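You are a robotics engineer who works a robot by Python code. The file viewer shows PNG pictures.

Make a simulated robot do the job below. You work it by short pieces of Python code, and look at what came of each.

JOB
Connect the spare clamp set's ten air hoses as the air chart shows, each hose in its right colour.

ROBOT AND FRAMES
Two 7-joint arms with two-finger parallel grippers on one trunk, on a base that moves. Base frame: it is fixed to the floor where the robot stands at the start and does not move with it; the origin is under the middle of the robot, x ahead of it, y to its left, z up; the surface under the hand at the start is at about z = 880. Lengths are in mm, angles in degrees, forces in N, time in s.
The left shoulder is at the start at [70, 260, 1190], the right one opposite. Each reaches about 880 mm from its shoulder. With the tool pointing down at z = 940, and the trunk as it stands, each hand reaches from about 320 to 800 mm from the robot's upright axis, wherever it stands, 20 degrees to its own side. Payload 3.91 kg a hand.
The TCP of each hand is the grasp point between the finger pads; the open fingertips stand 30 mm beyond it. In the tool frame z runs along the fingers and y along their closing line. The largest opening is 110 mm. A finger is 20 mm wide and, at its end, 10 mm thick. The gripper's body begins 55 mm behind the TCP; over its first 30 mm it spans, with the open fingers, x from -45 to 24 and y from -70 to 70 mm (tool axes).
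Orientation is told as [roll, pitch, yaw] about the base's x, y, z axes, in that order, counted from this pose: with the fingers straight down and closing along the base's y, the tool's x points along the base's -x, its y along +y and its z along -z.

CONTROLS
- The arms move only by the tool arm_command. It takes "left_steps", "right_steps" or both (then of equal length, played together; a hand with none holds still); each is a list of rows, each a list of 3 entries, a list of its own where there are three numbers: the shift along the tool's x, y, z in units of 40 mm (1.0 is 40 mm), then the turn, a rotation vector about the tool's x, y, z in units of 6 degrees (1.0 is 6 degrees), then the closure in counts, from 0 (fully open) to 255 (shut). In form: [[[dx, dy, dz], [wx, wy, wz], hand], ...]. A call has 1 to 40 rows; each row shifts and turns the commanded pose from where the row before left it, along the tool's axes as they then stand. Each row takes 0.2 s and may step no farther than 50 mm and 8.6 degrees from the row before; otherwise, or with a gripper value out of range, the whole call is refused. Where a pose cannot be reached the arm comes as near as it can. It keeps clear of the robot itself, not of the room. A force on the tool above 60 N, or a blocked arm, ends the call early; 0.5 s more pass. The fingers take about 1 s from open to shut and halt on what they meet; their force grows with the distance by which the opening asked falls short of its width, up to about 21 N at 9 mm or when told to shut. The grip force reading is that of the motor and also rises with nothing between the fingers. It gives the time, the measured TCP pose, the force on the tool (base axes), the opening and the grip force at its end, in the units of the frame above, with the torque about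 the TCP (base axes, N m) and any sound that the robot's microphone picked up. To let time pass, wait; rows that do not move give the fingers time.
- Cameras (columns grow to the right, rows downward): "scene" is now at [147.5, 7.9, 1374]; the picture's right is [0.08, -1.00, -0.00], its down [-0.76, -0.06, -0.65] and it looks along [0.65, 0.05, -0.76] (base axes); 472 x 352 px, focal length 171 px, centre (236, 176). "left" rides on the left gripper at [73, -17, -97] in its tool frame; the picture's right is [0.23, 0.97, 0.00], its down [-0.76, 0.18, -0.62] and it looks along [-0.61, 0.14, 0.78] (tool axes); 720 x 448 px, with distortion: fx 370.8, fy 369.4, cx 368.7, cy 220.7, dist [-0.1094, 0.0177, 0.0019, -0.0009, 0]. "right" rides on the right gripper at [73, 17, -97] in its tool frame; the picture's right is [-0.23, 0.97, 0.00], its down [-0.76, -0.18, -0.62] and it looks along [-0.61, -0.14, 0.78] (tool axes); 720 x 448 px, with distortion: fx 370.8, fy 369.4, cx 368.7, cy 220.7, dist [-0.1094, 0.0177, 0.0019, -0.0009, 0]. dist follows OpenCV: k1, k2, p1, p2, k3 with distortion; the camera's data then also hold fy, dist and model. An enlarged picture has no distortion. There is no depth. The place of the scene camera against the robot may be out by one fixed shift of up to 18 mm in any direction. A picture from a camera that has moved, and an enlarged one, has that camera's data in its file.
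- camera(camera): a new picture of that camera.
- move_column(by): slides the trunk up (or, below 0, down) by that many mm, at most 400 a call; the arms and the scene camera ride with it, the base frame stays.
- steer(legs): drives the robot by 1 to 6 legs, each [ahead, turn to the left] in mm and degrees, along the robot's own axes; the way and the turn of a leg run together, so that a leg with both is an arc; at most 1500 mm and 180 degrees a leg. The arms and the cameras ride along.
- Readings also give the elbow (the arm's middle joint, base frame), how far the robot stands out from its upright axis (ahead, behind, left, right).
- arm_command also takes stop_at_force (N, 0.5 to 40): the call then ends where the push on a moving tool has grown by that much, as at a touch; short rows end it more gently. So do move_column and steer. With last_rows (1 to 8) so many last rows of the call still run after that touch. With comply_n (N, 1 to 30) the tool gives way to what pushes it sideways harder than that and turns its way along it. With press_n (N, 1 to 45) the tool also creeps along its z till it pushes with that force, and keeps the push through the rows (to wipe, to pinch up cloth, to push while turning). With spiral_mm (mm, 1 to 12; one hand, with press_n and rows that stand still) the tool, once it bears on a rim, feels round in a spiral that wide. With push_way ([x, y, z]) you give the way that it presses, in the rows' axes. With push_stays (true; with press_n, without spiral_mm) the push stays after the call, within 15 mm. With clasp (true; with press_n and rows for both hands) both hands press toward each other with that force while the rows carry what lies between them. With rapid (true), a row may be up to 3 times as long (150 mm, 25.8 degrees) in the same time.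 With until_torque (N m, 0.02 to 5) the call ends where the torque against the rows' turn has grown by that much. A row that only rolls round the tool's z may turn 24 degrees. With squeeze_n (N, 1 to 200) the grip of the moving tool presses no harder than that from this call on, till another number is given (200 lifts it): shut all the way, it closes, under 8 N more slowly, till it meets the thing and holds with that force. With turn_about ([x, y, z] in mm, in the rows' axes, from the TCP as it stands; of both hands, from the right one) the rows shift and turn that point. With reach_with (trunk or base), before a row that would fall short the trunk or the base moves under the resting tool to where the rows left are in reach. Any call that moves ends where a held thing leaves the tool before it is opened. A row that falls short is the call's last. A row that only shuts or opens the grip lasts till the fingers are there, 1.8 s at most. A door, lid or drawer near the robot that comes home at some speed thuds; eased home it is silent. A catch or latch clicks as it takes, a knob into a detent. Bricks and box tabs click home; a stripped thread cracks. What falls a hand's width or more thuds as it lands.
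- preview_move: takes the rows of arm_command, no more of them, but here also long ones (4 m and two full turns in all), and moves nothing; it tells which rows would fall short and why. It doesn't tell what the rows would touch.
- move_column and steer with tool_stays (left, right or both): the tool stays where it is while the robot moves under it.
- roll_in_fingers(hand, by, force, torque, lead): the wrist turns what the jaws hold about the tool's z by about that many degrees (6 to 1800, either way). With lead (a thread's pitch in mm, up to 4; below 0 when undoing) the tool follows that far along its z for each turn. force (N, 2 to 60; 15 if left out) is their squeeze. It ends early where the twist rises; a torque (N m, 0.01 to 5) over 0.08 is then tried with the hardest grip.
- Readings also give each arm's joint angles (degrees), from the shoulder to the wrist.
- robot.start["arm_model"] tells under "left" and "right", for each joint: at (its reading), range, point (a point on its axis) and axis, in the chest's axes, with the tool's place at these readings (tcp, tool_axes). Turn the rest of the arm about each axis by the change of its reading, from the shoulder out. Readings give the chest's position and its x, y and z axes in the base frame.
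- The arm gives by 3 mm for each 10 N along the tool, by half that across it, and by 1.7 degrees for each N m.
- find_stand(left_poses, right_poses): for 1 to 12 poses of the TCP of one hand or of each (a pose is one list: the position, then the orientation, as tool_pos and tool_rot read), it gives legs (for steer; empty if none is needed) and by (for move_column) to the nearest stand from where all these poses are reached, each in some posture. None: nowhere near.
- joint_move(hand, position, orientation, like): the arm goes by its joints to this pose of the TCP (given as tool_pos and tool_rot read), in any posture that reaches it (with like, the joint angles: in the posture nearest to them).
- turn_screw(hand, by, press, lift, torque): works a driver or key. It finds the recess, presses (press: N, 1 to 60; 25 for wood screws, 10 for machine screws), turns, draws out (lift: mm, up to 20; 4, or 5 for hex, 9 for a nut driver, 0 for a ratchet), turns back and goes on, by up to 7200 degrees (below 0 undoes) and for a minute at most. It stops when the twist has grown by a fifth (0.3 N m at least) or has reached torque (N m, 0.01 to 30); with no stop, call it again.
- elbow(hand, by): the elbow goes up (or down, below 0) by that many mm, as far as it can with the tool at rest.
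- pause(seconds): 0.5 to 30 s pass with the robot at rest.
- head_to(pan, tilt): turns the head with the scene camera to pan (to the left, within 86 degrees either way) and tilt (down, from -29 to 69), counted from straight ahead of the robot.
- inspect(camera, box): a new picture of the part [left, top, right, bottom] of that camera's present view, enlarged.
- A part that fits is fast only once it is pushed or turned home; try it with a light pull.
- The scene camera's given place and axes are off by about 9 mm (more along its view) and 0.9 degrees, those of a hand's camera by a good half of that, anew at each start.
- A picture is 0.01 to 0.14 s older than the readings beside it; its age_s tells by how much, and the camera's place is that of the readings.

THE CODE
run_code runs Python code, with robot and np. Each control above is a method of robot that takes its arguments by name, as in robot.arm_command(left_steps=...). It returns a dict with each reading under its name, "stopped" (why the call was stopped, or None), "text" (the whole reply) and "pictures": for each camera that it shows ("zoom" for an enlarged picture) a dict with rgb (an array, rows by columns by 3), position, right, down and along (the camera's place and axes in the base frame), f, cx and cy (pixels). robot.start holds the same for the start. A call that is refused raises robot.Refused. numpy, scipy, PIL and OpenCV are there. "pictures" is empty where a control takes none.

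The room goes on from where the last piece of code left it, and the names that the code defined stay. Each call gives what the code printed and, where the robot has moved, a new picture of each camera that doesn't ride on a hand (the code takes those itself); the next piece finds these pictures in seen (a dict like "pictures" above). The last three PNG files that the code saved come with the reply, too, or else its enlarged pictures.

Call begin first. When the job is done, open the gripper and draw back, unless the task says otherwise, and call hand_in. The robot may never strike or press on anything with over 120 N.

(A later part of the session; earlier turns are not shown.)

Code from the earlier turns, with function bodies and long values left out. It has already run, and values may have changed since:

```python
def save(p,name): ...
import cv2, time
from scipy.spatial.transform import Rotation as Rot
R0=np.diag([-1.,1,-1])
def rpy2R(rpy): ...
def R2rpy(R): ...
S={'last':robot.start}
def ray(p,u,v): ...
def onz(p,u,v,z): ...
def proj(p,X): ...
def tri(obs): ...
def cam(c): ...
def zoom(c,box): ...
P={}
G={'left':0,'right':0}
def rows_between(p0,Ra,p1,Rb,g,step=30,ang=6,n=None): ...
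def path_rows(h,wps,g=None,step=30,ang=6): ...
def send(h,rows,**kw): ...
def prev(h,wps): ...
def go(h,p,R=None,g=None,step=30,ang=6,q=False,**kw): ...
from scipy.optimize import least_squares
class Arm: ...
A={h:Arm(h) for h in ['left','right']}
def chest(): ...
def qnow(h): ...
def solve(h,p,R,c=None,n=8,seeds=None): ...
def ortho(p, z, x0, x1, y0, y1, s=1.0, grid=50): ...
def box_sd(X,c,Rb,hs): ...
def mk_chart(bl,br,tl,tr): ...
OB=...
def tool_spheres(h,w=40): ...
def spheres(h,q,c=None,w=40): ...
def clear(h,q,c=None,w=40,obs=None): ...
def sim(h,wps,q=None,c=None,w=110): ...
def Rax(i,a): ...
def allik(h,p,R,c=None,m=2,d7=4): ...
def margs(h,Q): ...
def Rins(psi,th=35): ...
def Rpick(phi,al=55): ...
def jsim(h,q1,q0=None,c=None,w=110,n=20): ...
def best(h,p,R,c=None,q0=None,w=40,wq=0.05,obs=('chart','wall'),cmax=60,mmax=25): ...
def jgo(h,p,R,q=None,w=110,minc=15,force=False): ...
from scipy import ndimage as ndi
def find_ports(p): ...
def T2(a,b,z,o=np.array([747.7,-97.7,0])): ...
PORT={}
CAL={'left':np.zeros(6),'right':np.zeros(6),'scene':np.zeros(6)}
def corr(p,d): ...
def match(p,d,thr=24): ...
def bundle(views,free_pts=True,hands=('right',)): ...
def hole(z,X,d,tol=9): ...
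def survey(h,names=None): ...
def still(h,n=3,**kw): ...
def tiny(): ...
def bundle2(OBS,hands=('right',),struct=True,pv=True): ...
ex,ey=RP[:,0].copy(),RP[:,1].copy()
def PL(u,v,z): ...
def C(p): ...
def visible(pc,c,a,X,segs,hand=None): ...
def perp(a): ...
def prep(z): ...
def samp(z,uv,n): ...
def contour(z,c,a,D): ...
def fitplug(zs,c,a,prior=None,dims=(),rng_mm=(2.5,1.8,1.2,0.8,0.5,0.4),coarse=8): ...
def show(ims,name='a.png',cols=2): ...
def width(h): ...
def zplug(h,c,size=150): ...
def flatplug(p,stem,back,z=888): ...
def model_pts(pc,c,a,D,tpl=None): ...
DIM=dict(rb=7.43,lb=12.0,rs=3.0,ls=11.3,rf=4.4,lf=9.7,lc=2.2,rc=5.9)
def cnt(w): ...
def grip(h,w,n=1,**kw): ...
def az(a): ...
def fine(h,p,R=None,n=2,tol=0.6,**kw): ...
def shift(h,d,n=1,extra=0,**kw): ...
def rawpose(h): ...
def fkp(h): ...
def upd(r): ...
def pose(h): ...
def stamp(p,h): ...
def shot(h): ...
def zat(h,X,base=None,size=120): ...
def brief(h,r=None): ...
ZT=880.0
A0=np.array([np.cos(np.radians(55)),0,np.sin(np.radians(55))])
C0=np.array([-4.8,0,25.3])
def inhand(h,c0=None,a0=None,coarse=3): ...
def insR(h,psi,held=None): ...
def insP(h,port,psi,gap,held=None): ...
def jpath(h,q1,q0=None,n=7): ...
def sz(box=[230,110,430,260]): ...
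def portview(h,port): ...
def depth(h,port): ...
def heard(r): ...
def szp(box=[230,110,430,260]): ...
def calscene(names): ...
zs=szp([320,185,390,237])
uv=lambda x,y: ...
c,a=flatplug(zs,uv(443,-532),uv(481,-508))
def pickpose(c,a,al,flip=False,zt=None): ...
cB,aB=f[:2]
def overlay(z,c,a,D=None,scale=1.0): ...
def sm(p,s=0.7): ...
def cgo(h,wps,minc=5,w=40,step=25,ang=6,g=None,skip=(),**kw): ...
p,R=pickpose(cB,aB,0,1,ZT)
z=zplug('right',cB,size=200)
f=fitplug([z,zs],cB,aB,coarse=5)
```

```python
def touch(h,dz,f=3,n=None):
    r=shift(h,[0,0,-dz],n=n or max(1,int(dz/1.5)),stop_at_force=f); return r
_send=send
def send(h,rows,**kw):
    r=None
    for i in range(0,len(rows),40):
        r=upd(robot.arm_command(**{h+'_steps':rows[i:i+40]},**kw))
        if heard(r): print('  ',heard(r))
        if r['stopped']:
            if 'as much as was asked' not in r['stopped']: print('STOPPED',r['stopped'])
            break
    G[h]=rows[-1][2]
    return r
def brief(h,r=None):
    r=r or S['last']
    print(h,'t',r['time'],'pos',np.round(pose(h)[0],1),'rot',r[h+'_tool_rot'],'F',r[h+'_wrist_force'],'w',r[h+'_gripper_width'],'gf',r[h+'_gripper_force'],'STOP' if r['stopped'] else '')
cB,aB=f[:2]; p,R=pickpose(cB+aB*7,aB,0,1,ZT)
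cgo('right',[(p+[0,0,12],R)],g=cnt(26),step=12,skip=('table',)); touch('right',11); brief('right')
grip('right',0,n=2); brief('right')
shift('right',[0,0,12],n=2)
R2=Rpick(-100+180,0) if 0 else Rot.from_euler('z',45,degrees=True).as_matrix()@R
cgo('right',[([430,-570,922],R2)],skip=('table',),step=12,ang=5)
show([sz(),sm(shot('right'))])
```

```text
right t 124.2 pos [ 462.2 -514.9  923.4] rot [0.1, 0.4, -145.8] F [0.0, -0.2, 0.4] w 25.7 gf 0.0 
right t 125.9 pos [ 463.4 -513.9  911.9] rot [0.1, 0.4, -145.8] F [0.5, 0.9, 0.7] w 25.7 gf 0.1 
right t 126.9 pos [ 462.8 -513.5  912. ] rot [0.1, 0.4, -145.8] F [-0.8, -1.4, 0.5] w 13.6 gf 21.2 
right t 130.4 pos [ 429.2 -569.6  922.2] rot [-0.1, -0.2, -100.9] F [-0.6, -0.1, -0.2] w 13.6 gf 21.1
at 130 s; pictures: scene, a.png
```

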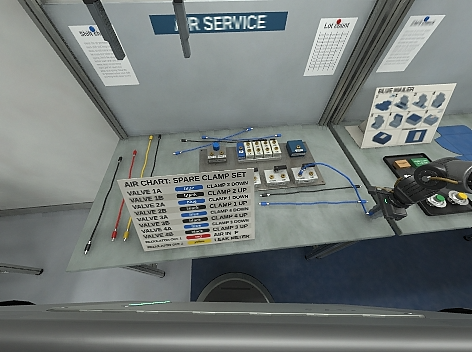

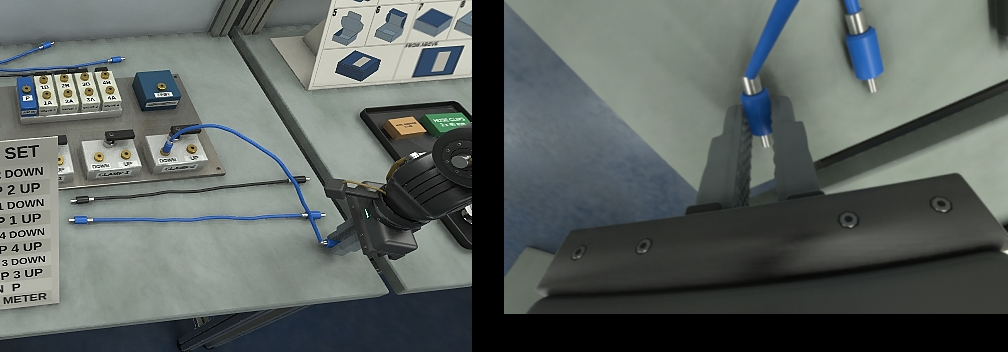

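```python
touch('right',11,n=5); grip('right',30,n=2); shift('right',[0,0,60],n=4,extra=2); brief('right')
zs=szp([320,185,400,245]); c=np.array([430,-565,887.3]); a=np.array([-0.17,-0.98,0])
z=zplug('right',c,size=200); f=fitplug([z,zs],c,a,coarse=8); print(f[0],f[1],az(f[1]),f[3]); cB,aB=f[:2]
PA=shot('right'); ZS=szp([270,130,400,227])
show([overlay(z,*f[:3],.7),sm(PA),ZS['rgb']],cols=3)
for al in (45,50,55):
    p,R=pickpose(cB,aB,al,0,ZT); Q=allik('right',p,R); print(al,p,len(Q)); print(np.round(Q[::4]))
```

```text
right t 134.4 pos [ 429.5 -569.3  972.2] rot [0.0, -0.2, -101.0] F [-0.1, 0.6, -0.3] w 30.7 gf 0.0 
[ 419.44 -562.08  882.69] [-0.09 -1.   -0.05] -94.91930948049611 0.010526315789473684
45 [ 420.78 -546.5   908.58] 48
[[  24.   41.  -64.   77.   81. -105. -122.]
 [  18.   42.  -53.   82.   60. -102. -106.]
 [  13.   43.  -43.   86.   37. -100.  -90.]
 [  10.   42.  -33.   88.   13.  -99.  -74.]
 [   8.   40.  -23.   88.  -11.  -99.  -58.]
 [   9.   37.  -15.   86.  -35. -100.  -42.]
 [  11.   34.   -9.   83.  -57. -101.  -26.]
 [  15.   31.   -5.   77.  -79. -104.  -10.]
 [  75.   -9.  142.   88.   -7.    1.  110.]
 [  62.  -18.  114.   88.   17.   -0.  126.]
 [  46.  -20.   83.   86.   40.   -7.  142.]
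 [  30.  -14.   50.   82.   63.  -20.  158.]]
50 [ 420.88 -545.33  907.24] 42
[[  28.   42.  -74.   75.   79. -107. -114.]
 [  22.   43.  -63.   81.   57. -104.  -98.]
 [  17.   44.  -52.   85.   34. -102.  -82.]
 [  14.   43.  -41.   86.   10. -101.  -66.]
 [  12.   41.  -30.   86.  -14. -101.  -50.]
 [  12.   38.  -22.   84.  -38. -102.  -34.]
 [  14.   35.  -16.   80.  -61. -104.  -18.]
 [  70.   33. -132.   75.  -79.  -32.   66.]
 [  66.  -16.  126.   87.    2.    5.  122.]
 [  39.  -20.   73.   83.   44.   -4.  150.]
 [  25.  -11.   40.   79.   67.  -19.  166.]]
55 [ 420.96 -544.36  905.7 ] 39
[[  33.   41.  -86.   71.   81. -110. -110.]
 [  27.   43.  -74.   78.   59. -106.  -94.]
 [  22.   45.  -62.   82.   36. -104.  -78.]
 [  18.   44.  -50.   84.   12. -103.  -62.]
 [  15.   42.  -39.   84.  -13. -103.  -46.]
 [  15.   39.  -30.   82.  -37. -104.  -30.]
 [  16.   35.  -22.   77.  -60. -106.  -14.]
 [  69.   28. -137.   71.  -81.  -30.   70.]
 [  62.  -18.  122.   84.    1.    9.  126.]
 [  30.  -17.   55.   79.   54.   -5.  162.]]
at 135 s; pictures: scene, a.png
```

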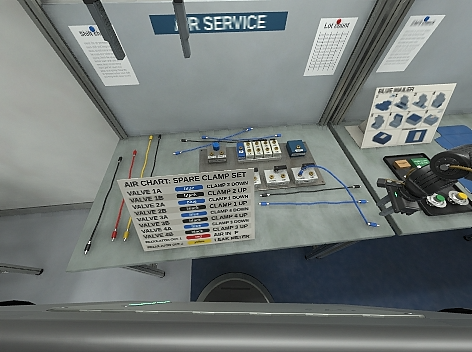

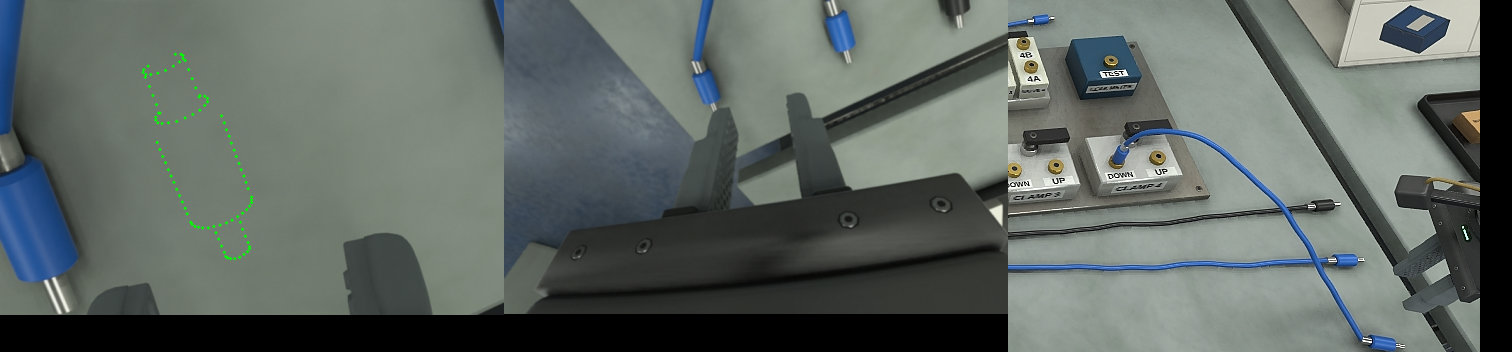

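```python
def cmask(im,col):
    im=im.astype(float); r,g,b=im[...,0],im[...,1],im[...,2]
    if col=='blue': return (b>r*1.5+8)&(b>g*1.15)
    if col=='red': return (r>g*1.6+8)&(r>b*1.6)
    if col=='yellow': return (r>b*1.7+10)&(g>b*1.5)
    mx=im.max(-1); ref=np.percentile(mx[mx>0],70) if (mx>0).any() else 100
    return (mx<0.52*ref)&(mx>0)&(mx-im.min(-1)<22)
def detect(p,col,near,hint,rad=60,z=887.3,s=3):
    x0,y0=near[0],near[1]; im=np.asarray(ortho(C(p),z,x0-rad,x0+rad,y0-rad,y0+rad,s=s,grid=0))
    m=cmask(im,col).astype('uint8'); m=cv2.morphologyEx(m,cv2.MORPH_CLOSE,np.ones((5,5),'uint8'))
    k=int(11*s)|1; m=cv2.morphologyEx(m,cv2.MORPH_OPEN,cv2.getStructuringElement(cv2.MORPH_ELLIPSE,(k,k)))
    lab,n=ndi.label(m); out=[]
    for i in range(1,n+1):
        I,J=np.nonzero(lab==i); ar=len(I)/s/s
        if not 170<ar<700: continue
        X=np.c_[x0+rad-I/s,y0+rad-J/s]; c=X.mean(0); w,v=np.linalg.eigh(np.cov(X.T)); a=v[:,1]
        if a@[np.cos(np.radians(hint)),np.sin(np.radians(hint))]<0: a=-a
        out.append((np.linalg.norm(c-[x0,y0]),np.r_[c,z],np.r_[a,0]))
    out.sort(key=lambda o:o[0])
    if not out: raise Exception('plug not found')
    return out[0][1:]
def flatprior(z=887.3,wz=1.0,wa=10): return lambda c,a:np.array([(c[2]-z)*wz,a[2]*wa])
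def fitmulti(zs,c,a,prior=None,dphi=(0,-10,10),coarse=3):
    fs=[fitplug(zs,c,Rot.from_euler('z',d,degrees=True).apply(a),prior=prior,coarse=coarse) for d in dphi]
    return max(fs,key=lambda f:f[3])
c,a=detect(PA,'blue',[400,-565],-100); print(c,az(a))
z=zplug('right',c,size=200); f=fitmulti([z],c,a,flatprior()); print(f[0],f[1],az(f[1]),f[3]); cB,aB=f[:2]
p,R=pickpose(cB,aB,55,0,ZT); Q=allik('right',p+[0,0,150],R); print(np.round(Q[::4]),qnow('right'))
for psi in (60,75,90,105,120):
    pi,Ri=insP('right','3A',psi,8,(C0,A0)); Q=allik('right',pi,Ri); print(psi,np.round(Q[::4]).tolist())
show([overlay(z,*f[:3],.6)])
```

```text
[ 388.33 -560.28  887.3 ] -101.40768051637188
[ 389.38 -558.04  888.18] [-0.19 -0.98 -0.02] -100.75093186918164 0.7976190476190477
[[ 91. -16. 142. 110. -13.   2. 110.]] [  86.1   66.2 -124.    84.8  -52.7    1.5 -149.4]
60 [[71.0, -7.0, 73.0, 13.0, 50.0, -47.0, -138.0], [63.0, -13.0, 52.0, 30.0, 40.0, -66.0, -122.0], [58.0, -13.0, 43.0, 37.0, 27.0, -74.0, -106.0], [54.0, -12.0, 38.0, 41.0, 11.0, -77.0, -90.0], [52.0, -10.0, 35.0, 42.0, -5.0, -78.0, -74.0], [52.0, -7.0, 32.0, 39.0, -21.0, -76.0, -58.0], [53.0, -3.0, 27.0, 33.0, -35.0, -70.0, -42.0], [57.0, 3.0, 13.0, 23.0, -47.0, -58.0, -26.0], [73.0, 10.0, -94.0, 24.0, -46.0, 24.0, 50.0], [76.0, 13.0, -109.0, 34.0, -34.0, 28.0, 66.0], [79.0, 13.0, -125.0, 39.0, -19.0, 31.0, 82.0], [82.0, 12.0, -141.0, 42.0, -3.0, 32.0, 98.0]]
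75 []
90 []
105 []
120 []
at 135 s; pictures: a.png
```

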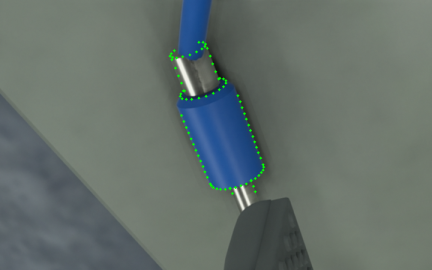

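```python
def CH(x,y,z,hd=0): return (np.array([x,y,z],float),Rot.from_euler('z',hd,degrees=True).as_matrix())
def quality(h,p,R,c,obs=('chart','wall','table')):
    Q=allik(h,p,R,c,d7=6)
    if len(Q)==0: return -1,None
    m=margs(h,Q); idx=np.argsort(-m)[:12]; bs=(-1,None)
    for i in idx:
        X,r,nm=spheres(h,Q[i],c); arm=np.array([n!='tool' for n in nm])
        cl=min((box_sd(X,*OB[k])-r)[arm if k=='table' else slice(None)].min() for k in obs)
        s=min(m[i],cl/1.5)
        if s>bs[0]: bs=(s,Q[i])
    return bs
p,R=pickpose(cB,aB,55,0,ZT)
for bx in (0,60,120):
    for tz in (1150,1250,1330,1420):
        c=CH(bx,0,tz)
        print(bx,tz,'pick',round(quality('right',p,R,c)[0]),'3A',[round(quality('right',*insP('right','3A',psi,0,(C0,A0)),c)[0]) for psi in (60,75,90,105,120)],'3B',[round(quality('right',*insP('right','3B',psi,0,(C0,A0)),c)[0]) for psi in (60,75,90,105,120)])
```

```text
0 1150 pick 5 3A [35, 31, 12, -1, -1] 3B [27, -1, -1, -1, -1]
0 1250 pick 3 3A [39, 32, 19, -1, -1] 3B [27, -1, -1, -1, -1]
0 1330 pick 6 3A [40, 24, -1, -1, -1] 3B [19, -1, -1, -1, -1]
0 1420 pick 8 3A [29, -1, -1, -1, -1] 3B [-1, -1, -1, -1, -1]
60 1150 pick -1 3A [37, 35, 30, 13, -1] 3B [36, 33, 15, -1, -1]
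60 1250 pick -1 3A [41, 37, 34, 15, -1] 3B [39, 37, 18, -1, -1]
60 1330 pick 4 3A [43, 40, 35, 15, -1] 3B [43, 33, 17, -1, -1]
60 1420 pick 6 3A [46, 41, 22, -1, -1] 3B [36, 18, -1, -1, -1]
120 1150 pick 3 3A [33, 32, 30, 28, 16] 3B [33, 33, 30, 20, -1]
120 1250 pick -1 3A [41, 36, 33, 29, 21] 3B [38, 36, 32, 24, 3]
120 1330 pick 3 3A [41, 41, 35, 30, 17] 3B [43, 38, 34, 19, -1]
120 1420 pick 6 3A [49, 42, 41, 31, 15] 3B [45, 44, 31, -1, -1]
at 135 s; pictures: none, as the robot has not moved
```

```python
def drive(legs,**kw):
    r=upd(robot.steer(legs=legs,**kw)); print('base',r['robot x, y, heading'],r['stopped'] or ''); return r
def trunk(z):
    d=z-chest()[0][2]
    if abs(d)>5: r=upd(robot.move_column(by=float(d))); print('trunk',chest()[0],r['stopped'] or '')
shift('right',[0,0,100],n=4)
drive([[-70,0]]); brief('right'); print(chest())
for al,dz in ((55,0),(55,40),(50,80),(45,120),(35,160)):
    p,R=pickpose(cB,aB,al,0,ZT); Q=allik('right',p+[0,0,dz],R); print(al,dz,np.round(Q[::5]).astype(int).tolist())
print(qnow('right'))
c0=CAL['scene'].copy(); calscene(['O1','O2','P','1A','1B','2A','2B','C2U','C3D','C3U','TEST','4A','C4U']); tiny()
```

```text
base [-73.1, -4.5, -0.1] 
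right t 137.7 pos [ 359.9 -572.3 1071.5] rot [-0.1, -0.2, -101.0] F [0.9, 0.3, -0.1] w 30.7 gf 0.1 
(array([ -69.3,   -1. , 1410. ]), array([[ 1.,  0.,  0.],
       [-0.,  1.,  0.],
       [-0.,  0.,  1.]]))
55 0 [[33, 31, -72, 55, 79, -106, -118], [30, 35, -67, 64, 57, -105, -98], [27, 38, -57, 71, 31, -104, -78], [24, 37, -45, 73, 3, -104, -58], [23, 35, -35, 71, -25, -104, -38], [25, 33, -28, 66, -52, -105, -18], [29, 30, -25, 57, -75, -106, 2], [67, -13, 129, 73, -3, 23, 122], [56, -18, 101, 71, 25, 20, 142], [43, -16, 70, 66, 52, 10, 162]]
55 40 [[33, 42, -69, 76, 49, -113, -90], [26, 41, -51, 80, 18, -110, -70], [22, 38, -34, 81, -14, -110, -50], [21, 33, -20, 77, -45, -112, -30], [71, -17, 126, 81, 1, 20, 122], [56, -21, 93, 79, 33, 16, 142], [39, -16, 55, 72, 63, 1, 162]]
50 80 [[84, 29, -143, 79, -80, -16, 70], [70, -21, 110, 89, 22, 12, 126]]
45 120 [[91, -12, 137, 96, 0, 10, 106], [50, -18, 62, 90, 67, -7, 138]]
35 160 [[101, 44, -138, 95, -80, -13, 62], [84, -17, 107, 100, 40, 3, 110]]
[  99.9   71.9 -119.7   92.7  -69.9    2.  -148.7]
['O1', 'O2', 'P', '1A', '1B', '2A', '2B', 'C3D', 'C3U', 'TEST', '4A', 'C4U'] [ 0.04  1.31  5.95 -0.12 -0.39 -0.68] 0.4932365367440923
at 138 s; pictures: scene, t.png
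```

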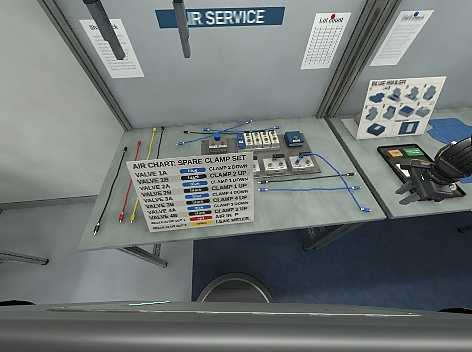

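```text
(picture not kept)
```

```python
upd(robot.head_to(pan=0,tilt=69)); zf=szp([60,130,420,330]); save(zf,'a.png')
ortho(zf,0,-300,800,-1100,1100,s=0.5,grid=200).save('b.png'); P['floor1']=zf
upd(robot.head_to(pan=0,tilt=55))
```

```text
at 140 s; pictures: scene, a.png, b.png
```

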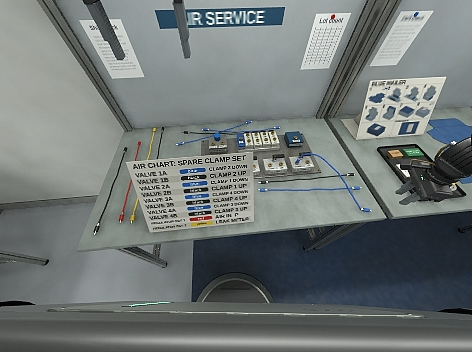

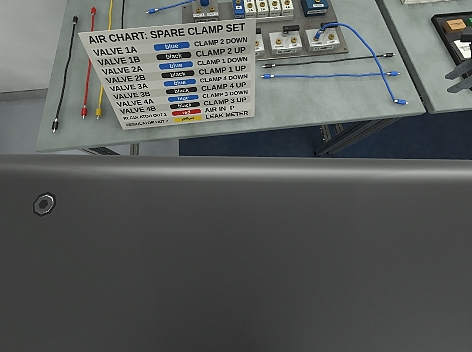

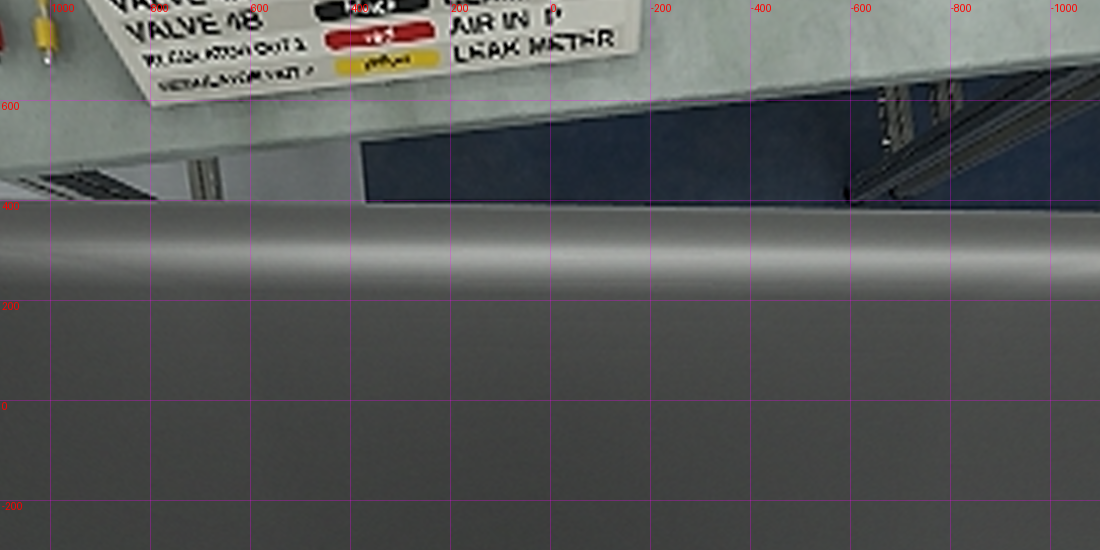

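```python
p,R=pickpose(cB,aB,55,0,ZT)
for bx,by in ((-70,0),(0,0),(100,0)):
  for hd in (-15,-30,-45,-60):
    c=CH(bx,by,1410,hd); s,q=quality('right',p,R,c); s2,q2=quality('right',p+[0,0,120],R,c)
    print(bx,hd,round(s),round(s2),None if q is None else np.round(q))
```

```text
-70 -15 27 -1 [  40.   10.  -64.   37.   57.  -88. -110.]
-70 -30 -1 17 None
-70 -45 -1 -1 None
-70 -60 -1 -1 None
0 -15 10 -1 [  33.   30.  -61.   73.    1. -105.  -56.]
0 -30 27 -1 [ 52.   4. -72.  37. -56. -87.  -8.]
0 -45 -1 15 None
0 -60 -1 -1 None
100 -15 5 -1 [  22.   40.  -61.   92.    1. -110.  -50.]
100 -30 9 -1 [  37.   26.  -75.   79.    3. -106.  -56.]
100 -45 23 -1 [ 49.   1. -76.  49. -59. -92.  -8.]
100 -60 8 12 [ 47. -15. -90.  34.  -2. -82. -62.]
at 140 s; pictures: none, as the robot has not moved
```

```python
def fkv(h,Q):
    sg=1 if h=='left' else -1; q=np.radians(Q); Sh=np.array([69.8,260.2*sg,0.1])
    M3=Rax(1,-q[:,0])@Rax(0,sg*q[:,1])@Rax(2,sg*q[:,2]); E=Sh+M3@np.array([31.,0,-378.35]); M4=M3@Rax(1,-q[:,3]); P5=E+M4@np.array([-30.97,0,-232.05])
    M5=M4@Rax(0,sg*q[:,4]); P6=P5+M5@np.array([0,0,-77.55]); M=M5@Rax(1,-q[:,5])@Rax(2,sg*q[:,6])
    return Sh,E,P5,P6,P6+M@np.array([0,0,-190.]),M@R0
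def armclear(h,Q,c,obs=None):
    cp,cR=c; Sh,E,P5,P6,T,R=fkv(h,Q)
    X=np.stack([Sh+(E-Sh)*t for t in (.4,.6,.8,1)]+[E+(P5-E)*t for t in (.25,.5,.75,1)]+[(P5+P6)/2,P6],1); r=np.array([65]*4+[50]*4+[52]*2)
    # own body: column and head
    body=np.minimum(box_sd(X[:,2:],np.array([-20,0,-400.]),np.eye(3),np.array([110,110,500.])),box_sd(X[:,2:],np.array([60,0,100.]),np.eye(3),np.array([100,120,170.])))-r[2:]
    X=X@cR.T+cp; d=np.min([box_sd(X,*b) for k,b in OB.items() if obs is None or k in obs],0)-r
    return np.minimum(d.min(1),body.min(1)+15)
def toolclear(h,p,R,w=34,obs=('chart','wall','foot')):
    ts=tool_spheres(h,w); X=p+ts[:,:3]@R.T; return min((box_sd(X,*OB[k])-ts[:,3]).min() for k in obs)
def qual(h,p,R,c,d7=6):
    Q=allik(h,p,R,c,d7=d7)
    if len(Q)==0: return Q,np.zeros(0)
    return Q,np.minimum(margs(h,Q),armclear(h,Q,c)/1.5)
def standnow():
    cp,cR=chest(); return np.array([cp[0],cp[1],cp[2],np.degrees(np.arctan2(cR[1,0],cR[0,0]))])
def okstand(x,y):
    return (np.array([x,y,0])@ex<135) and np.hypot(x-410,y+600)>350 and np.hypot(x-270,y-600)>350
def findstand(jobs,xs=(-120,-60,0,60,120),ys=(-240,-160,-80,0,80,160,240),hs=(-45,-30,-15,0,15,30,45),zs=(1200,1310,1420),top=6,good=22):
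    out=[]; s0=standnow()
    for x in xs:
      for y in ys:
        if not okstand(x,y): continue
        for hd in hs:
          for z in zs:
            c=CH(x,y,z,hd); sc=[]
            for h,alts in jobs:
                b=[(qual(h,p,R,c,8)[1].max(initial=-1)) for p,R in alts]; sc.append(max(b))
                if sc[-1]<5: break
            else: out.append((min(min(sc),good)-0.01*np.hypot(x-s0[0],y-s0[1])-0.03*abs(hd-s0[3]),(x,y,z,hd),np.round(sc)))
    out.sort(key=lambda o:-o[0])
    for o in out[:top]: print(round(o[0],1),o[1],o[2])
    return out
print(fkv('right',qnow('right')[None])[4]+chest()[0],pose('right')[0])
t=time.time(); p,R=pickpose(cB,aB,55,0,ZT)
o=findstand([('right',[(p,R)]),('right',[(p+[0,0,80],R)]),('right',[insP('right','3A',psi,0,(C0,A0)) for psi in (80,95)])]); print(time.time()-t)
o=findstand([('right',[(p,R)]),('right',[(p+[0,0,80],R)])])
```

```text
[[ 358.79 -570.28 1071.52]] [ 359.39 -570.32 1070.64]
20.5 (-60, 0, 1420, 45) [24. 22. 51.]
20.3 (-60, 80, 1420, 30) [30. 22. 29.]
20.2 (-120, 0, 1200, 45) [26. 27. 22.]
20.2 (-120, 0, 1420, 45) [26. 22. 23.]
19.9 (-60, 80, 1200, 30) [22. 27. 23.]
19.9 (-60, 0, 1420, 30) [22. 21. 35.]
1.549156904220581
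20.7 (-60, 80, 1420, 15) [28. 25.]
20.6 (-120, 80, 1200, 15) [24. 27.]
20.6 (-120, 80, 1310, 15) [29. 27.]
20.6 (-120, 80, 1420, 15) [31. 28.]
20.6 (-120, 0, 1420, 30) [30. 31.]
20.5 (-60, 0, 1420, 45) [24. 22.]
at 140 s; pictures: none, as the robot has not moved
```

```python
def dense(wps,step=25,ang=7):
    out=[wps[0]]
    for (p0,Ra),(p1,Rb) in zip(wps[:-1],wps[1:]):
        p0=np.array(p0,float);p1=np.array(p1,float)
        dv=Rot.from_matrix(Ra.T@Rb).as_rotvec(); n=max(1,int(np.ceil(max(np.linalg.norm(p1-p0)/step,np.degrees(np.linalg.norm(dv))/ang))))
        out+=[(p0+(p1-p0)*i/n,Ra@Rot.from_rotvec(dv*i/n).as_matrix()) for i in range(1,n+1)]
    return out
def dp(h,wps,c=None,q0=None,jump=28,verbose=True):
    c=c or chest(); D=dense(wps); layers=[]; cost=None; back=[]
    for i,(p,R) in enumerate(D):
        if i==0 and q0 is not None: Q=np.array(q0)[None]; s=np.array([30.])
        else: Q,s=qual(h,p,R,c,d7=3); k=s>1.5; Q,s=Q[k],s[k]
        if len(Q)==0:
            if verbose: print('no ik at',i,len(D),p,R2rpy(R))
            return None
        nc=(np.clip(22-s,0,None)/3)**2
        if cost is None: cost=nc
        else:
            d=np.abs(Q[:,None]-layers[-1][0][None]); t=np.where(d.max(-1)<jump,(d**2).sum(-1)/60,1e9)+cost[None]; b=t.argmin(1); cost=t.min(1)+nc; back.append(b)
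            if cost.min()>1e8:
                if verbose: print('break at',i,len(D),p,R2rpy(R))
                return None
        layers.append((Q,s))
    j=int(cost.argmin()); idx=[j]
    for b in back[::-1]: j=b[j]; idx.append(j)
    idx=idx[::-1]; qs=np.array([l[0][j] for l,j in zip(layers,idx)]); ss=np.array([l[1][j] for l,j in zip(layers,idx)])
    return dict(D=D,q=qs,s=ss,cost=float(cost.min()))
def pshow(pl):
    if pl: print('cost',round(pl['cost']),'min q',pl['s'].min().round(1),'n',len(pl['q']),np.round(pl['q'][0]),np.round(pl['q'][-1]))
p,R=pickpose(cB,aB,55,0,ZT)
for hd in (25,35,45):
  for psi in (80,95,110):
    c=CH(-70,0,1410,hd); pi,Ri=insP('right','3A',psi,0,(C0,A0))
    wps=[(p+[0,0,120],R),(p,R),(p+[0,10,100],R),([560,-430,1100],rpy2R([0,10,85])),(pi+[0,-40,100],Ri),(pi,Ri)]
    print(hd,psi,end=' '); pshow(dp('right',wps,c))
```

```text
25 80 break at 30 37 [ 730.17 -226.57 1094.49] [ -0.18 -31.25  80.49]
25 95 break at 28 37 [ 702.84 -263.71 1095.49] [  0.81 -23.76  92.22]
25 110 break at 27 37 [ 690.1  -281.5  1095.99] [  2.36 -20.04 100.96]
35 80 break at 31 37 [ 745.64 -208.08 1093.99] [ -0. -35.  80.]
35 95 break at 29 37 [ 718.71 -245.24 1094.99] [  0.62 -27.51  93.1 ]
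35 110 break at 28 37 [ 706.36 -262.93 1095.49] [  2.04 -23.81 103.05]
45 80 break at 34 37 [ 745.64 -184.08 1033.99] [ -0. -35.  80.]
45 95 break at 30 37 [ 734.58 -226.76 1094.49] [  0.35 -31.26  94.02]
45 110 break at 29 37 [ 722.63 -244.37 1094.99] [  1.55 -27.56 105.24]
at 140 s; pictures: none, as the robot has not moved
```

```python
def jeval(h,qa,qb,c,n=13,w=20):
    t=np.linspace(0,1,n)[:,None]; Q=qa+(qb-qa)*t; cp,cR=c; *_,T,R=fkv(h,Q); T=T@cR.T+cp; R=cR@R
    ts=tool_spheres(h,w); X=T[:,None]+np.einsum('nij,kj->nki',R,ts[:,:3])
    tc=np.min([box_sd(X,*b) for b in OB.values()],0)-ts[:,3]
    return T,R,min(armclear(h,Q,c).min(),tc.min())
def jplan(h,A_,B_,c,anchor=None,leash=370,top=3,minq=6):
    # A_,B_: (Q,s)
    out=[]; ia=np.nonzero(A_[1]>minq)[0]; ib=np.nonzero(B_[1]>minq)[0]
    pairs=sorted([(np.linalg.norm(A_[0][i]-B_[0][j])+3*max(0,20-A_[1][i])+3*max(0,20-B_[1][j]),i,j) for i in ia for j in ib])
    for d,i,j in pairs[:400:2]:
        T,R,cl=jeval(h,A_[0][i],B_[0][j],c); lin=T[0]+(T[-1]-T[0])*np.linspace(0,1,len(T))[:,None]; dev=np.linalg.norm(T-lin,axis=1).max()
        sink=min(T[0,2],T[-1,2])-T[:,2].min(); L=0 if anchor is None else np.linalg.norm(T+R@np.array([-17,0,8.])-anchor,axis=1).max()
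        out.append((d+dev*0.7+3*sink+5*max(0,50-cl)+10*max(0,L-leash),A_[0][i],B_[0][j],dict(dev=round(dev),sink=round(sink),cl=round(cl),L=round(L))))
    out.sort(key=lambda o:o[0])
    for o in out[:top]: print(round(o[0]),np.round(o[1]),np.round(o[2]),o[3])
    return out
anchor=PORT['C4D']+[0,0,34]
for hd in (35,45):
  c=CH(-70,0,1410,hd); print(hd); pl=dp('right',[(p+[0,0,120],R),(p,R),(p+[0,10,100],R),([540,-450,1110],rpy2R([0,20,80]))],c); pshow(pl)
  for psi in (80,100):
    pi,Ri=insP('right','3A',psi,0,(C0,A0)); B_=qual('right',pi+[0,-40,110],Ri,c); print(np.round(B_[0][::6]).astype(int).tolist())
    jplan('right',qual('right',[540,-450,1110],rpy2R([0,20,80]),c),B_,c,anchor,top=2)
```

```text
35
cost 79 min q 11.4 n 19 [ 33.   7.  88. 106.  62. -21. 136.] [ 88.  24.  99.  98.  63.   2. 103.]
[[62, 35, 33, 27, 81, -111, -170], [81, 66, -95, 47, -59, 37, 34]]
473 [ -9. 104. -24.  97. -71.  -2.  52.] [ 72.  61. -68.  33. -77.  25.  16.] {'dev': 98, 'sink': 72, 'cl': 69, 'L': 223}
499 [-23. 115. -27.  99. -54.   5.  58.] [ 77.  65. -85.  43. -65.  33.  28.] {'dev': 133, 'sink': 86, 'cl': 56, 'L': 223}
[[68, 38, 37, 16, 48, -104, -158], [83, 48, -135, 16, -48, 80, 22]]
515 [ 82.  24.  93.  97.  72.  -2. 106.] [  68.   38.   37.   16.   48. -104. -158.] {'dev': 231, 'sink': 0, 'cl': 127, 'L': 366}
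902 [ -9. 104. -24.  97. -71.  -2.  52.] [  60.   42.   64.   16.  -48. -105.  -74.] {'dev': 286, 'sink': 7, 'cl': 137, 'L': 411}
45
cost 158 min q 4.1 n 19 [ 21.  15.  94. 105.  69. -30. 139.] [88. 39. 99. 99. 63. -1. 97.]
[[39, 76, -30, 43, -80, 19, 16], [101, 60, 143, 47, 74, 25, 130], [-45, 105, -10, 66, 1, 46, 76]]
152 [ 51. 110. -82.  98. -74.  -6.  46.] [ 48.  81. -55.  52. -66.  31.  28.] {'dev': 21, 'sink': 10, 'cl': 133, 'L': 223}
184 [ 19. 113. -69. 100. -56.   2.  52.] [-47. 107. -14.  66.  10.  46.  82.] {'dev': 46, 'sink': 8, 'cl': 133, 'L': 223}
[[80, 60, -132, 14, -64, 82, 4]]
500 [ 51. 110. -82.  98. -74.  -6.  46.] [  89.   68. -131.   32.  -54.   68.   16.] {'dev': 97, 'sink': 87, 'cl': 52, 'L': 223}
607 [ 51. 110. -82.  98. -74.  -6.  46.] [  80.   60. -132.   14.  -64.   82.    4.] {'dev': 113, 'sink': 95, 'cl': 42, 'L': 223}
at 140 s; pictures: none, as the robot has not moved
```

```python
FAM={'on':True}
def qual(h,p,R,c,d7=6):
    Q=allik(h,p,R,c,d7=d7)
    if FAM['on'] and len(Q): Q=Q[(Q[:,2]<-35)&(Q[:,5]>-75)&(Q[:,0]>10)]
    if len(Q)==0: return Q,np.zeros(0)
    return Q,np.minimum(margs(h,Q),armclear(h,Q,c)/1.5)
hs=(-60,-45,-30,-15,0,15,30,45)
o=findstand([('right',[(p,R)]),('right',[(p+[0,0,80],R)]),('right',[insP('right','3A',psi,0,(C0,A0)) for psi in (60,80,95)])],hs=hs); print()
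o=findstand([('right',[(p,R)]),('right',[(p+[0,0,80],R)])],hs=hs,top=10)
for x,y,z,hd in [k[1] for k in o[:4]]:
    Q,s=qual('right',p,R,CH(x,y,z,hd)); print(np.round(Q[s.argmax()]))
```

```text
19.7 (-120, 80, 1420, 45) [37. 22. 40.]
19.5 (-60, 160, 1420, 30) [33. 25. 41.]
19.4 (0, 160, 1420, 30) [36. 26. 52.]
19.1 (0, 240, 1420, 15) [37. 27. 32.]
19.1 (-60, 160, 1200, 45) [38. 27. 42.]
18.9 (0, 160, 1200, 45) [24. 24. 38.]

20.3 (-120, 160, 1420, 0) [23. 29.]
19.7 (-120, 80, 1420, 45) [37. 22.]
19.6 (-60, 240, 1420, 0) [23. 43.]
19.6 (-120, 240, 1310, 0) [35. 24.]
19.5 (0, 240, 1420, 0) [46. 30.]
19.5 (-60, 160, 1420, 30) [33. 25.]
19.4 (-120, 160, 1420, 30) [32. 23.]
19.4 (0, 160, 1420, 30) [36. 26.]
19.2 (-60, 240, 1310, -15) [35. 24.]
19.2 (-60, 240, 1420, 15) [34. 27.]
[ 41.  33. -45.  25.   1. -69. -68.]
[  21.   72. -115.   61.  -46.  -13.   64.]
[ 35.  40. -40.  25.  -2. -61. -68.]
[ 44.  47. -41.  38. -19. -74. -62.]
at 140 s; pictures: none, as the robot has not moved
```

```python
for st in [(0,160,1420,30),(0,240,1420,15),(-60,160,1420,30),(0,200,1420,20),(60,240,1420,15)]:
  for psi in (60,80,95):
    c=CH(*st); pi,Ri=insP('right','3A',psi,0,(C0,A0))
    wps=[(p+[0,0,100],R),(p,R),(p+[0,10,80],R),([560,-430,1100],rpy2R([0,10,80])),(pi+[0,-40,100],Ri),(pi,Ri)]
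    print(st,psi,end=' '); pshow(dp('right',wps,c))
```

```text
(0, 160, 1420, 30) 60 break at 9 36 [ 409.43 -520.51  997.13] [ 0.04 50.5  79.35]
(0, 160, 1420, 30) 80 break at 9 36 [ 409.43 -520.51  997.13] [ 0.04 50.5  79.35]
(0, 160, 1420, 30) 95 break at 9 36 [ 409.43 -520.51  997.13] [ 0.04 50.5  79.35]
(0, 240, 1420, 15) 60 cost 96 min q 13.4 n 36 [  57.   80. -110.   70.  -60.  -40.   28.] [  67.   47. -100.   24.  -41.   46.   40.]
(0, 240, 1420, 15) 80 no ik at 30 36 [ 745.64 -208.08 1093.99] [ -0. -35.  80.]
(0, 240, 1420, 15) 95 no ik at 24 36 [ 655.23 -319.14 1097.  ] [  1.53 -12.5   87.17]
(-60, 160, 1420, 30) 60 no ik at 10 36 [ 426.16 -510.45 1008.56] [ 0.07 46.   79.44]
(-60, 160, 1420, 30) 80 no ik at 10 36 [ 426.16 -510.45 1008.56] [ 0.07 46.   79.44]
(-60, 160, 1420, 30) 95 no ik at 10 36 [ 426.16 -510.45 1008.56] [ 0.07 46.   79.44]
(0, 200, 1420, 20) 60 no ik at 13 36 [ 476.35 -480.28 1042.85] [ 0.09 32.5  79.67]
(0, 200, 1420, 20) 80 no ik at 13 36 [ 476.35 -480.28 1042.85] [ 0.09 32.5  79.67]
(0, 200, 1420, 20) 95 no ik at 13 36 [ 476.35 -480.28 1042.85] [ 0.09 32.5  79.67]
(60, 240, 1420, 15) 60 break at 12 36 [ 459.62 -490.34 1031.42] [ 0.09 37.   79.6 ]
(60, 240, 1420, 15) 80 break at 12 36 [ 459.62 -490.34 1031.42] [ 0.09 37.   79.6 ]
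(60, 240, 1420, 15) 95 break at 12 36 [ 459.62 -490.34 1031.42] [ 0.09 37.   79.6 ]
at 140 s; pictures: none, as the robot has not moved
```

```python
hs=(-60,-45,-30,-15,0,15)
o=findstand([('left',[(p,R)]),('left',[(p+[0,0,100],R)]),('left',[insP('left','3A',psi,0,(C0,A0)) for psi in (-90,-70)]),('left',[insP('left','3B',psi,0,(C0,A0)) for psi in (-90,-70)])],hs=hs,top=10,good=30); print()
for st in [k[1] for k in o[:4]]:
  for psi in (-100,-80,-60,0,40):
    c=CH(*st); pi,Ri=insP('left','3A',psi,0,(C0,A0)); ym=(79+psi)/2
    for ym in ((79+psi)/2,(79+psi)/2+180):
        wps=[(p+[0,0,100],R),(p,R),(p+[0,10,80],R),([470,-460,1080],rpy2R([0,20,79])),([600,-330,1120],rpy2R([0,0,ym])),(pi+[0,0,100],Ri),(pi,Ri)]
        pl=dp('left',wps,c,verbose=False)
        if pl: print(st,psi,ym,end=' '); pshow(pl)
```

```text
28.1 (-60, 0, 1420, -60) [35. 43. 59. 57.]
27.8 (-60, -80, 1420, -45) [32. 35. 52. 48.]
27.7 (-120, 0, 1420, -60) [35. 43. 53. 32.]
27.5 (0, 0, 1420, -60) [33. 44. 56. 59.]
27.4 (-60, -80, 1420, -60) [36. 49. 64. 58.]
27.3 (-120, 80, 1310, -60) [33. 33. 38. 39.]
27.3 (-120, -80, 1420, -60) [40. 47. 56. 37.]
27.1 (0, -80, 1420, -60) [37. 49. 62. 62.]
27.0 (-60, -160, 1420, -45) [31. 40. 55. 50.]
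26.9 (60, 0, 1420, -60) [32. 44. 51. 55.]

(-60, 0, 1420, -60) -100 169.5 cost 47 min q 18.2 n 47 [  71.   27. -114.   72.    1.   -9.  -92.] [ 60.  67. -91.  50. -35.  36.  46.]
(-60, 0, 1420, -60) -80 179.5 cost 54 min q 18.6 n 49 [  71.   27. -114.   72.    1.   -9.  -92.] [ 59.  74. -95.  69. -21.  16.  73.]
(-60, 0, 1420, -60) -60 189.5 cost 67 min q 17.0 n 52 [  73.   26. -118.   72.    3.   -9.  -89.] [  63.   75. -101.   80.  -17.   -4.   94.]
(-60, 0, 1420, -60) 0 219.5 cost 191 min q 3.0 n 61 [  73.   26. -118.   72.    3.   -9.  -89.] [ 44.  60. -58.  80. -60. -51. 151.]
(-60, 0, 1420, -60) 40 59.5 cost 182 min q 7.3 n 36 [  69.   27. -109.   72.   -2.   -9.  -95.] [  82.   37. -130.   53.  -68.  -10. -146.]
(-60, -80, 1420, -45) -100 169.5 cost 41 min q 18.2 n 47 [  70.   17. -112.   73.   -3.   -7.  -98.] [  69.   46. -100.   31.  -44.   45.   34.]
(-60, -80, 1420, -45) -80 179.5 cost 46 min q 19.6 n 49 [  72.   16. -116.   73.   -0.   -7.  -95.] [  72.   58. -108.   61.  -23.   22.   70.]
(-60, -80, 1420, -45) -60 189.5 cost 51 min q 19.7 n 52 [  72.   16. -116.   73.   -0.   -7.  -95.] [  78.   60. -119.   74.  -15.    2.   94.]
(-60, -80, 1420, -45) 0 219.5 cost 91 min q 10.9 n 61 [  72.   16. -116.   73.   -0.   -7.  -95.] [ 62.  50. -81.  76. -54. -45. 148.]
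(-60, -80, 1420, -45) 40 59.5 cost 161 min q 9.3 n 36 [  68.   17. -107.   73.   -5.   -7. -101.] [  80.   24. -126.   46.  -68.  -12. -155.]
(-120, 0, 1420, -60) -80 179.5 cost 57 min q 16.6 n 49 [  66.   29. -101.   64.   -6.    0. -101.] [ 59.  65. -90.  45. -29.  29.  64.]
(-120, 0, 1420, -60) -60 189.5 cost 64 min q 15.5 n 52 [  68.   29. -105.   64.   -4.    1.  -98.] [  63.   70. -101.   63.  -19.    8.   91.]
(-120, 0, 1420, -60) 0 219.5 cost 80 min q 15.5 n 61 [  68.   29. -105.   64.   -4.    1.  -98.] [ 54.  59. -71.  65. -50. -40. 142.]
(-120, 0, 1420, -60) 40 59.5 cost 209 min q 8.9 n 36 [  64.   30.  -96.   64.   -9.    0. -104.] [  74.   28. -138.   20.  -62.   10. -161.]
(0, 0, 1420, -60) -100 169.5 cost 53 min q 18.0 n 47 [  72.   23. -117.   79.    2.  -19.  -89.] [  64.   74. -101.   74.  -23.   24.   58.]
(0, 0, 1420, -60) -80 179.5 cost 75 min q 18.8 n 49 [  72.   23. -117.   79.    2.  -19.  -89.] [  67.   78. -108.   86.  -14.    5.   79.]
(0, 0, 1420, -60) -60 189.5 cost 121 min q 18.1 n 52 [  72.   23. -117.   79.    2.  -19.  -89.] [  79.   77. -125.   94.  -10.  -14.  100.]
(0, 0, 1420, -60) 0 39.5 cost 231 min q 5.0 n 36 [  68.   24. -108.   79.   -2.  -18.  -95.] [  89.   53. -136.   94.  -51.  -38. -167.]
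(0, 0, 1420, -60) 40 59.5 cost 264 min q 4.1 n 36 [  66.   25. -103.   79.   -4.  -19.  -98.] [  85.   38. -132.   71.  -72.  -14. -131.]
at 140 s; pictures: none, as the robot has not moved
```

```python
def parkq(h): return np.array([75,25,-70,125,-45,0,0.])
for h in A:
    q=parkq(h); p_,R_,pts,_=A[h].fk(q,True); print(h,p_,R2rpy(R_),pts[3],pts[5])
def jq(h,q,**kw):
    cp,cR=chest(); p_,R_=A[h].fk(q); return jgo(h,cR@p_+cp,cR@R_,q=np.array(q,float),**kw)
ims=[]
for pan in (-85,85):
    upd(robot.head_to(pan=pan,tilt=35)); ims.append(cam('scene')['rgb'])
upd(robot.head_to(pan=0,tilt=55)); show(ims)
for q in ([100,35,-70,130,-70,0,-100],[110,33,-75,135,-75,20,-120]):
    p_,R_,pts,_=A['right'].fk(q,True); print(p_,R2rpy(R_),pts[3],pts[5],jsim('right',np.array(q,float)))
```

```text
left [ 378.1   -65.27 -127.06] [ 63.76  -3.52 171.8 ] [415.68 393.79 -81.52] [407.55 102.65 -43.18]
right [ 378.08   65.42 -127.1 ] [ -63.74   -3.53 -171.8 ] [ 415.71 -393.58  -81.56] [ 407.49 -102.55  -43.29]
[456.82 -71.05 -67.79] [ 31.95  26.97 -61.47] [ 389.69 -453.23   67.31] [ 403.45 -183.36   75.86] {'chart': (154, 'tool'), 'foot': (349, 'tool'), 'wall': (457, 'tool'), 'table': (170, 'tool'), 'dev': (197, 'tool')}
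[ 385.71 -108.    -79.16] [ 19.44  10.07 -36.55] [ 380.61 -441.02  121.8 ] [ 373.26 -177.51   97.23] {'chart': (156, 'tool'), 'foot': (371, 'tool'), 'wall': (492, 'tool'), 'table': (170, 'tool'), 'dev': (201, 'tool')}
at 147 s; pictures: scene, a.png
```

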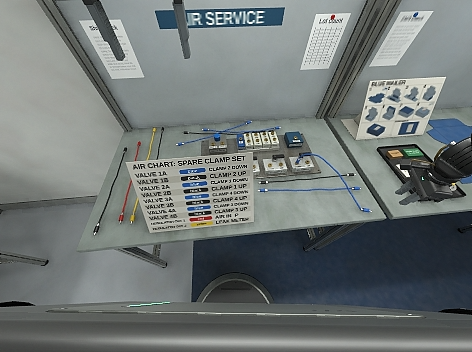

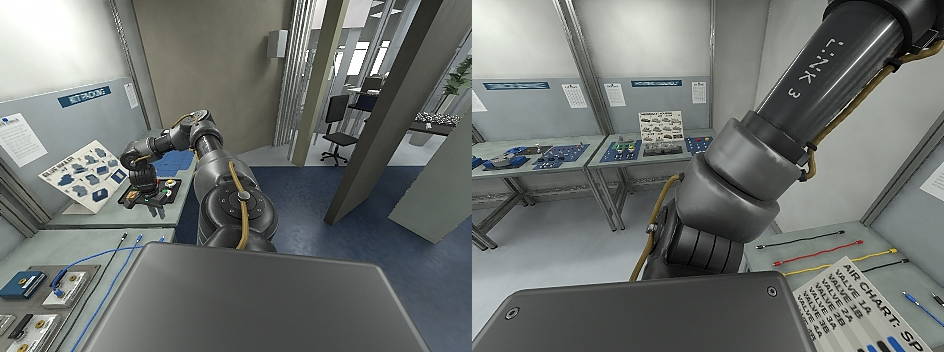

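```python
PARK=np.array([110,55,-85,125,-75,10,-120.])
p_,R_,pts,_=A['right'].fk(PARK,True); print(p_,R2rpy(R_),pts[3],pts[5])
jq('right',PARK)
drive([[0,-60]]); print(standnow()); brief('left'); print(qnow('left'))
upd(robot.head_to(pan=40,tilt=50))
def best(h,p,R,c=None,q0=None,wq=0.04,good=28):
    Q,s=qual(h,p,R,c or chest(),4)
    if len(Q)==0: return None
    sc=np.minimum(s,good)-(0 if q0 is None else wq*np.linalg.norm(Q-q0,axis=1)); return Q[sc.argmax()]
for p_,R_ in [([680,-150,1220],Rpick(-60,35)),([720,-80,1160],Rpick(-20,40)),([680,-100,1150],Rpick(-85,45)),([680,30,1120],Rins(-80,15)),([600,-100,1120],Rins(-40,15))]:
    q=best('left',p_,R_,q0=qnow('left')); print(None if q is None else (np.round(q),jsim('left',q)))
```

```text
[ 487.62 -256.97  -93.21] [ 24.05  14.4  -71.25] [ 296.65 -552.31   85.56] [ 428.17 -322.78   74.82]
right t 148.8 pos [ 417.7 -256.5 1314.7] rot [24.2, 14.2, -71.2] F [0.2, 0.1, 0.6] w 30.7 gf 0.0 
 q [ 109.8   54.8  -85.6  125.3  -74.5    9.2 -119.9] plan [ 110.   55.  -85.  125.  -75.   10. -120.]
base [-70.9, 1.2, -60.1] 
[ -69.      0.1  1414.2   -60.24]
left t 152.1 pos [ 316.3 -359.4 1471. ] rot [0.0, 0.0, 124.9] F [0.4, -0.1, -0.3] w 110.1 gf 0.1 
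[ 148.7   10.2 -129.6   89.6  -67.3   57.4  -14.8]
(array([ 60.,  85., -52., 105., -66., -11., -74.]), {'chart': (159, 'tool'), 'foot': (344, 'tool'), 'wall': (238, 'tool'), 'table': (303, 'tool'), 'dev': (243, 'tool')})
(array([ 37.,  87., -42., 109., -63., -38., -38.]), {'chart': (124, 'tool'), 'foot': (255, 'tool'), 'wall': (218, 'tool'), 'table': (214, 'tool'), 'dev': (154, 'tool')})
(array([  60.,   96.,  -81.,   98.,  -27.,   15., -106.]), {'chart': (103, 'tool'), 'foot': (256, 'tool'), 'wall': (230, 'tool'), 'table': (238, 'tool'), 'dev': (178, 'tool')})
(array([ 25., 101., -49.,  97., -52.,  12.,  74.]), {'chart': (55, 'tool'), 'foot': (182, 'tool'), 'wall': (218, 'tool'), 'table': (176, 'tool'), 'dev': (116, 'tool')})
(array([ 73.,  81., -78., 115., -78., -16., 142.]), {'chart': (33, 'tool'), 'foot': (226, 'tool'), 'wall': (323, 'tool'), 'table': (219, 'tool'), 'dev': (159, 'tool')})
at 154 s; pictures: scene
```

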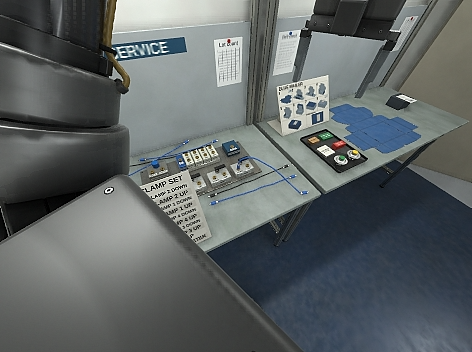

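```python
OBL=[]
for p_,R_ in [([680,-150,1220],Rpick(-60,35)),([720,-80,1160],Rpick(-20,40)),([680,-100,1150],Rpick(-85,45)),([690,30,1130],Rins(-80,15)),([640,-60,1100],Rins(-60,15))]:
    jgo('left',p_,R_,minc=30); still('left',2); o=survey('left',[k for k in PORT if k!='C4D']); OBL.append(o); print([x[0] for x in o])
def calhand(h,OBL):
    ob=[(i,)+x for i,o in enumerate(OBL) for x in o]
    def res(x):
        r=[]
        for i,k,z,u,v in ob:
            pc=corr(z,x[:6]+x[6+6*i:12+6*i]); r.append((proj(pc,PORT[k])-[u,v])*np.linalg.norm(PORT[k]-pc['position'])/z['f']/0.15)
        return np.r_[np.ravel(r),x[:6]*0.1,(x[6:].reshape(-1,6)/[.5,.5,.5,.1,.1,.1]).ravel()]
    s=least_squares(res,np.r_[CAL[h],np.zeros(6*len(OBL))],loss='soft_l1',f_scale=2); CAL[h]=s.x[:6]
    print(CAL[h],np.sqrt((s.fun[:2*len(ob)]**2).mean())*.15); print(s.x[6:].reshape(-1,6))
calhand('left',OBL); tiny()
```

```text
left t 157.2 pos [ 681.5 -149.1 1219.9] rot [0.2, 34.8, 120.1] F [-0.1, -0.6, -0.4] w 110.1 gf 0.0 
 q [ 70.   85.8 -61.2 105.2 -65.6 -10.  -73.5] plan [ 60.  85. -52. 105. -66. -11. -74.]
['C3D', 'C3U', 'C4U']
left t 159.5 pos [ 720.7  -79.8 1159.9] rot [0.2, 40.1, 160.2] F [0.3, 0.3, -0.1] w 110.1 gf 0.0 
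 q [ 51.   87.4 -54.3 109.3 -64.8 -36.9 -36.5] plan [ 35.  86. -39. 108. -65. -38. -38.]
['1A', '2A', '1B', 'P', '2B', '4B', '3A', '3B', '4A', 'TEST']
left t 161.9 pos [ 680.1 -100.9 1150.1] rot [0.2, 45.0, 95.1] F [0.9, -0.2, 0.1] w 110.1 gf 0.0 
 q [  28.6   98.2  -53.4   99.1  -21.    16.8 -102.2] plan [  27.   98.  -52.   99.  -21.   17. -102.]
['C2U', 'C3D', 'C3U', 'C4U']
left t 166.3 pos [ 689.9   31.  1129.4] rot [0.0, -15.1, -79.7] F [-0.1, 0.4, 0.3] w 110.1 gf 0.1 
 q [ 19.  102.8 -41.6  95.  -52.2  14.9  74.1] plan [ 18. 103. -41.  95. -52.  15.  74.]
['1A', '2A', '1B', '2B', 'P', '3A', '4B', '4A', '3B', 'TEST', 'C2U', 'C3U']
left t 168.2 pos [ 639.9  -59.4 1099. ] rot [-0.1, -14.9, -59.8] F [1.1, -0.4, -0.6] w 110.1 gf 0.1 
 q [ 37.   87.6 -43.8 106.  -69.8  -8.1 106.3] plan [ 50.  88. -58. 106. -68.  -8. 106.]
['1A', '2A', '1B', 'P', '2B', '4B', '3A', '3B', '4A']
[ 3.82 -0.7   8.27 -0.1   0.37  0.1 ] 0.05827837502900035
[[ 0.6   0.08  0.85 -0.1   0.09 -0.03]
 [-0.33  0.46 -0.12 -0.09 -0.12 -0.01]
 [ 0.51  0.    0.46 -0.09  0.08 -0.09]
 [-1.12  0.09 -0.34  0.15 -0.09  0.11]
 [ 0.1  -0.73 -0.75  0.19  0.04  0.03]]
at 169 s; pictures: scene, t.png
```

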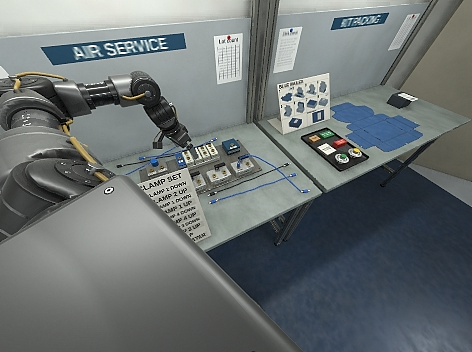

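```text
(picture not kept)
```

```python
shift('left',[0,0,100],n=4)
p,R=pickpose(cB,aB,55,0,ZT)
jgo('left',p+[0,0,220],R,minc=30); grip('left',36)
cgo('left',[(p+[0,0,110],R)])
PB=shot('left'); z=zplug('left',cB,size=160); f=fitmulti([z],cB,aB,flatprior(),coarse=8); print(f[0],f[1],az(f[1]),f[3]); cB,aB=f[:2]
upd(robot.head_to(pan=20,tilt=50)); sc=shot('scene'); zs=zat('scene',np.array([480,-450,930.]),sc,size=130)
show([overlay(z,*f[:3],.7),sm(PB),zs['rgb']],cols=3)
```

```text
left t 176.4 pos [ 392.4 -540.1 1125.4] rot [-0.3, 55.0, 79.2] F [-1.5, 0.3, 0.0] w 110.1 gf 0.1 
 q [  86.    32.8 -113.8   87.2   -9.4  -13.1  -83.6] plan [  87.   32. -117.   87.   -7.  -12.  -82.]
left t 178.7 pos [ 393.1 -540.3 1014.3] rot [-0.1, 55.0, 78.8] F [-0.7, 0.2, -0.4] w 36.1 gf 0.0 
[ 383.82 -555.91  887.27] [-0.18 -0.98 -0.02] -100.09120739498539 0.8061224489795918
at 180 s; pictures: scene, a.png
```

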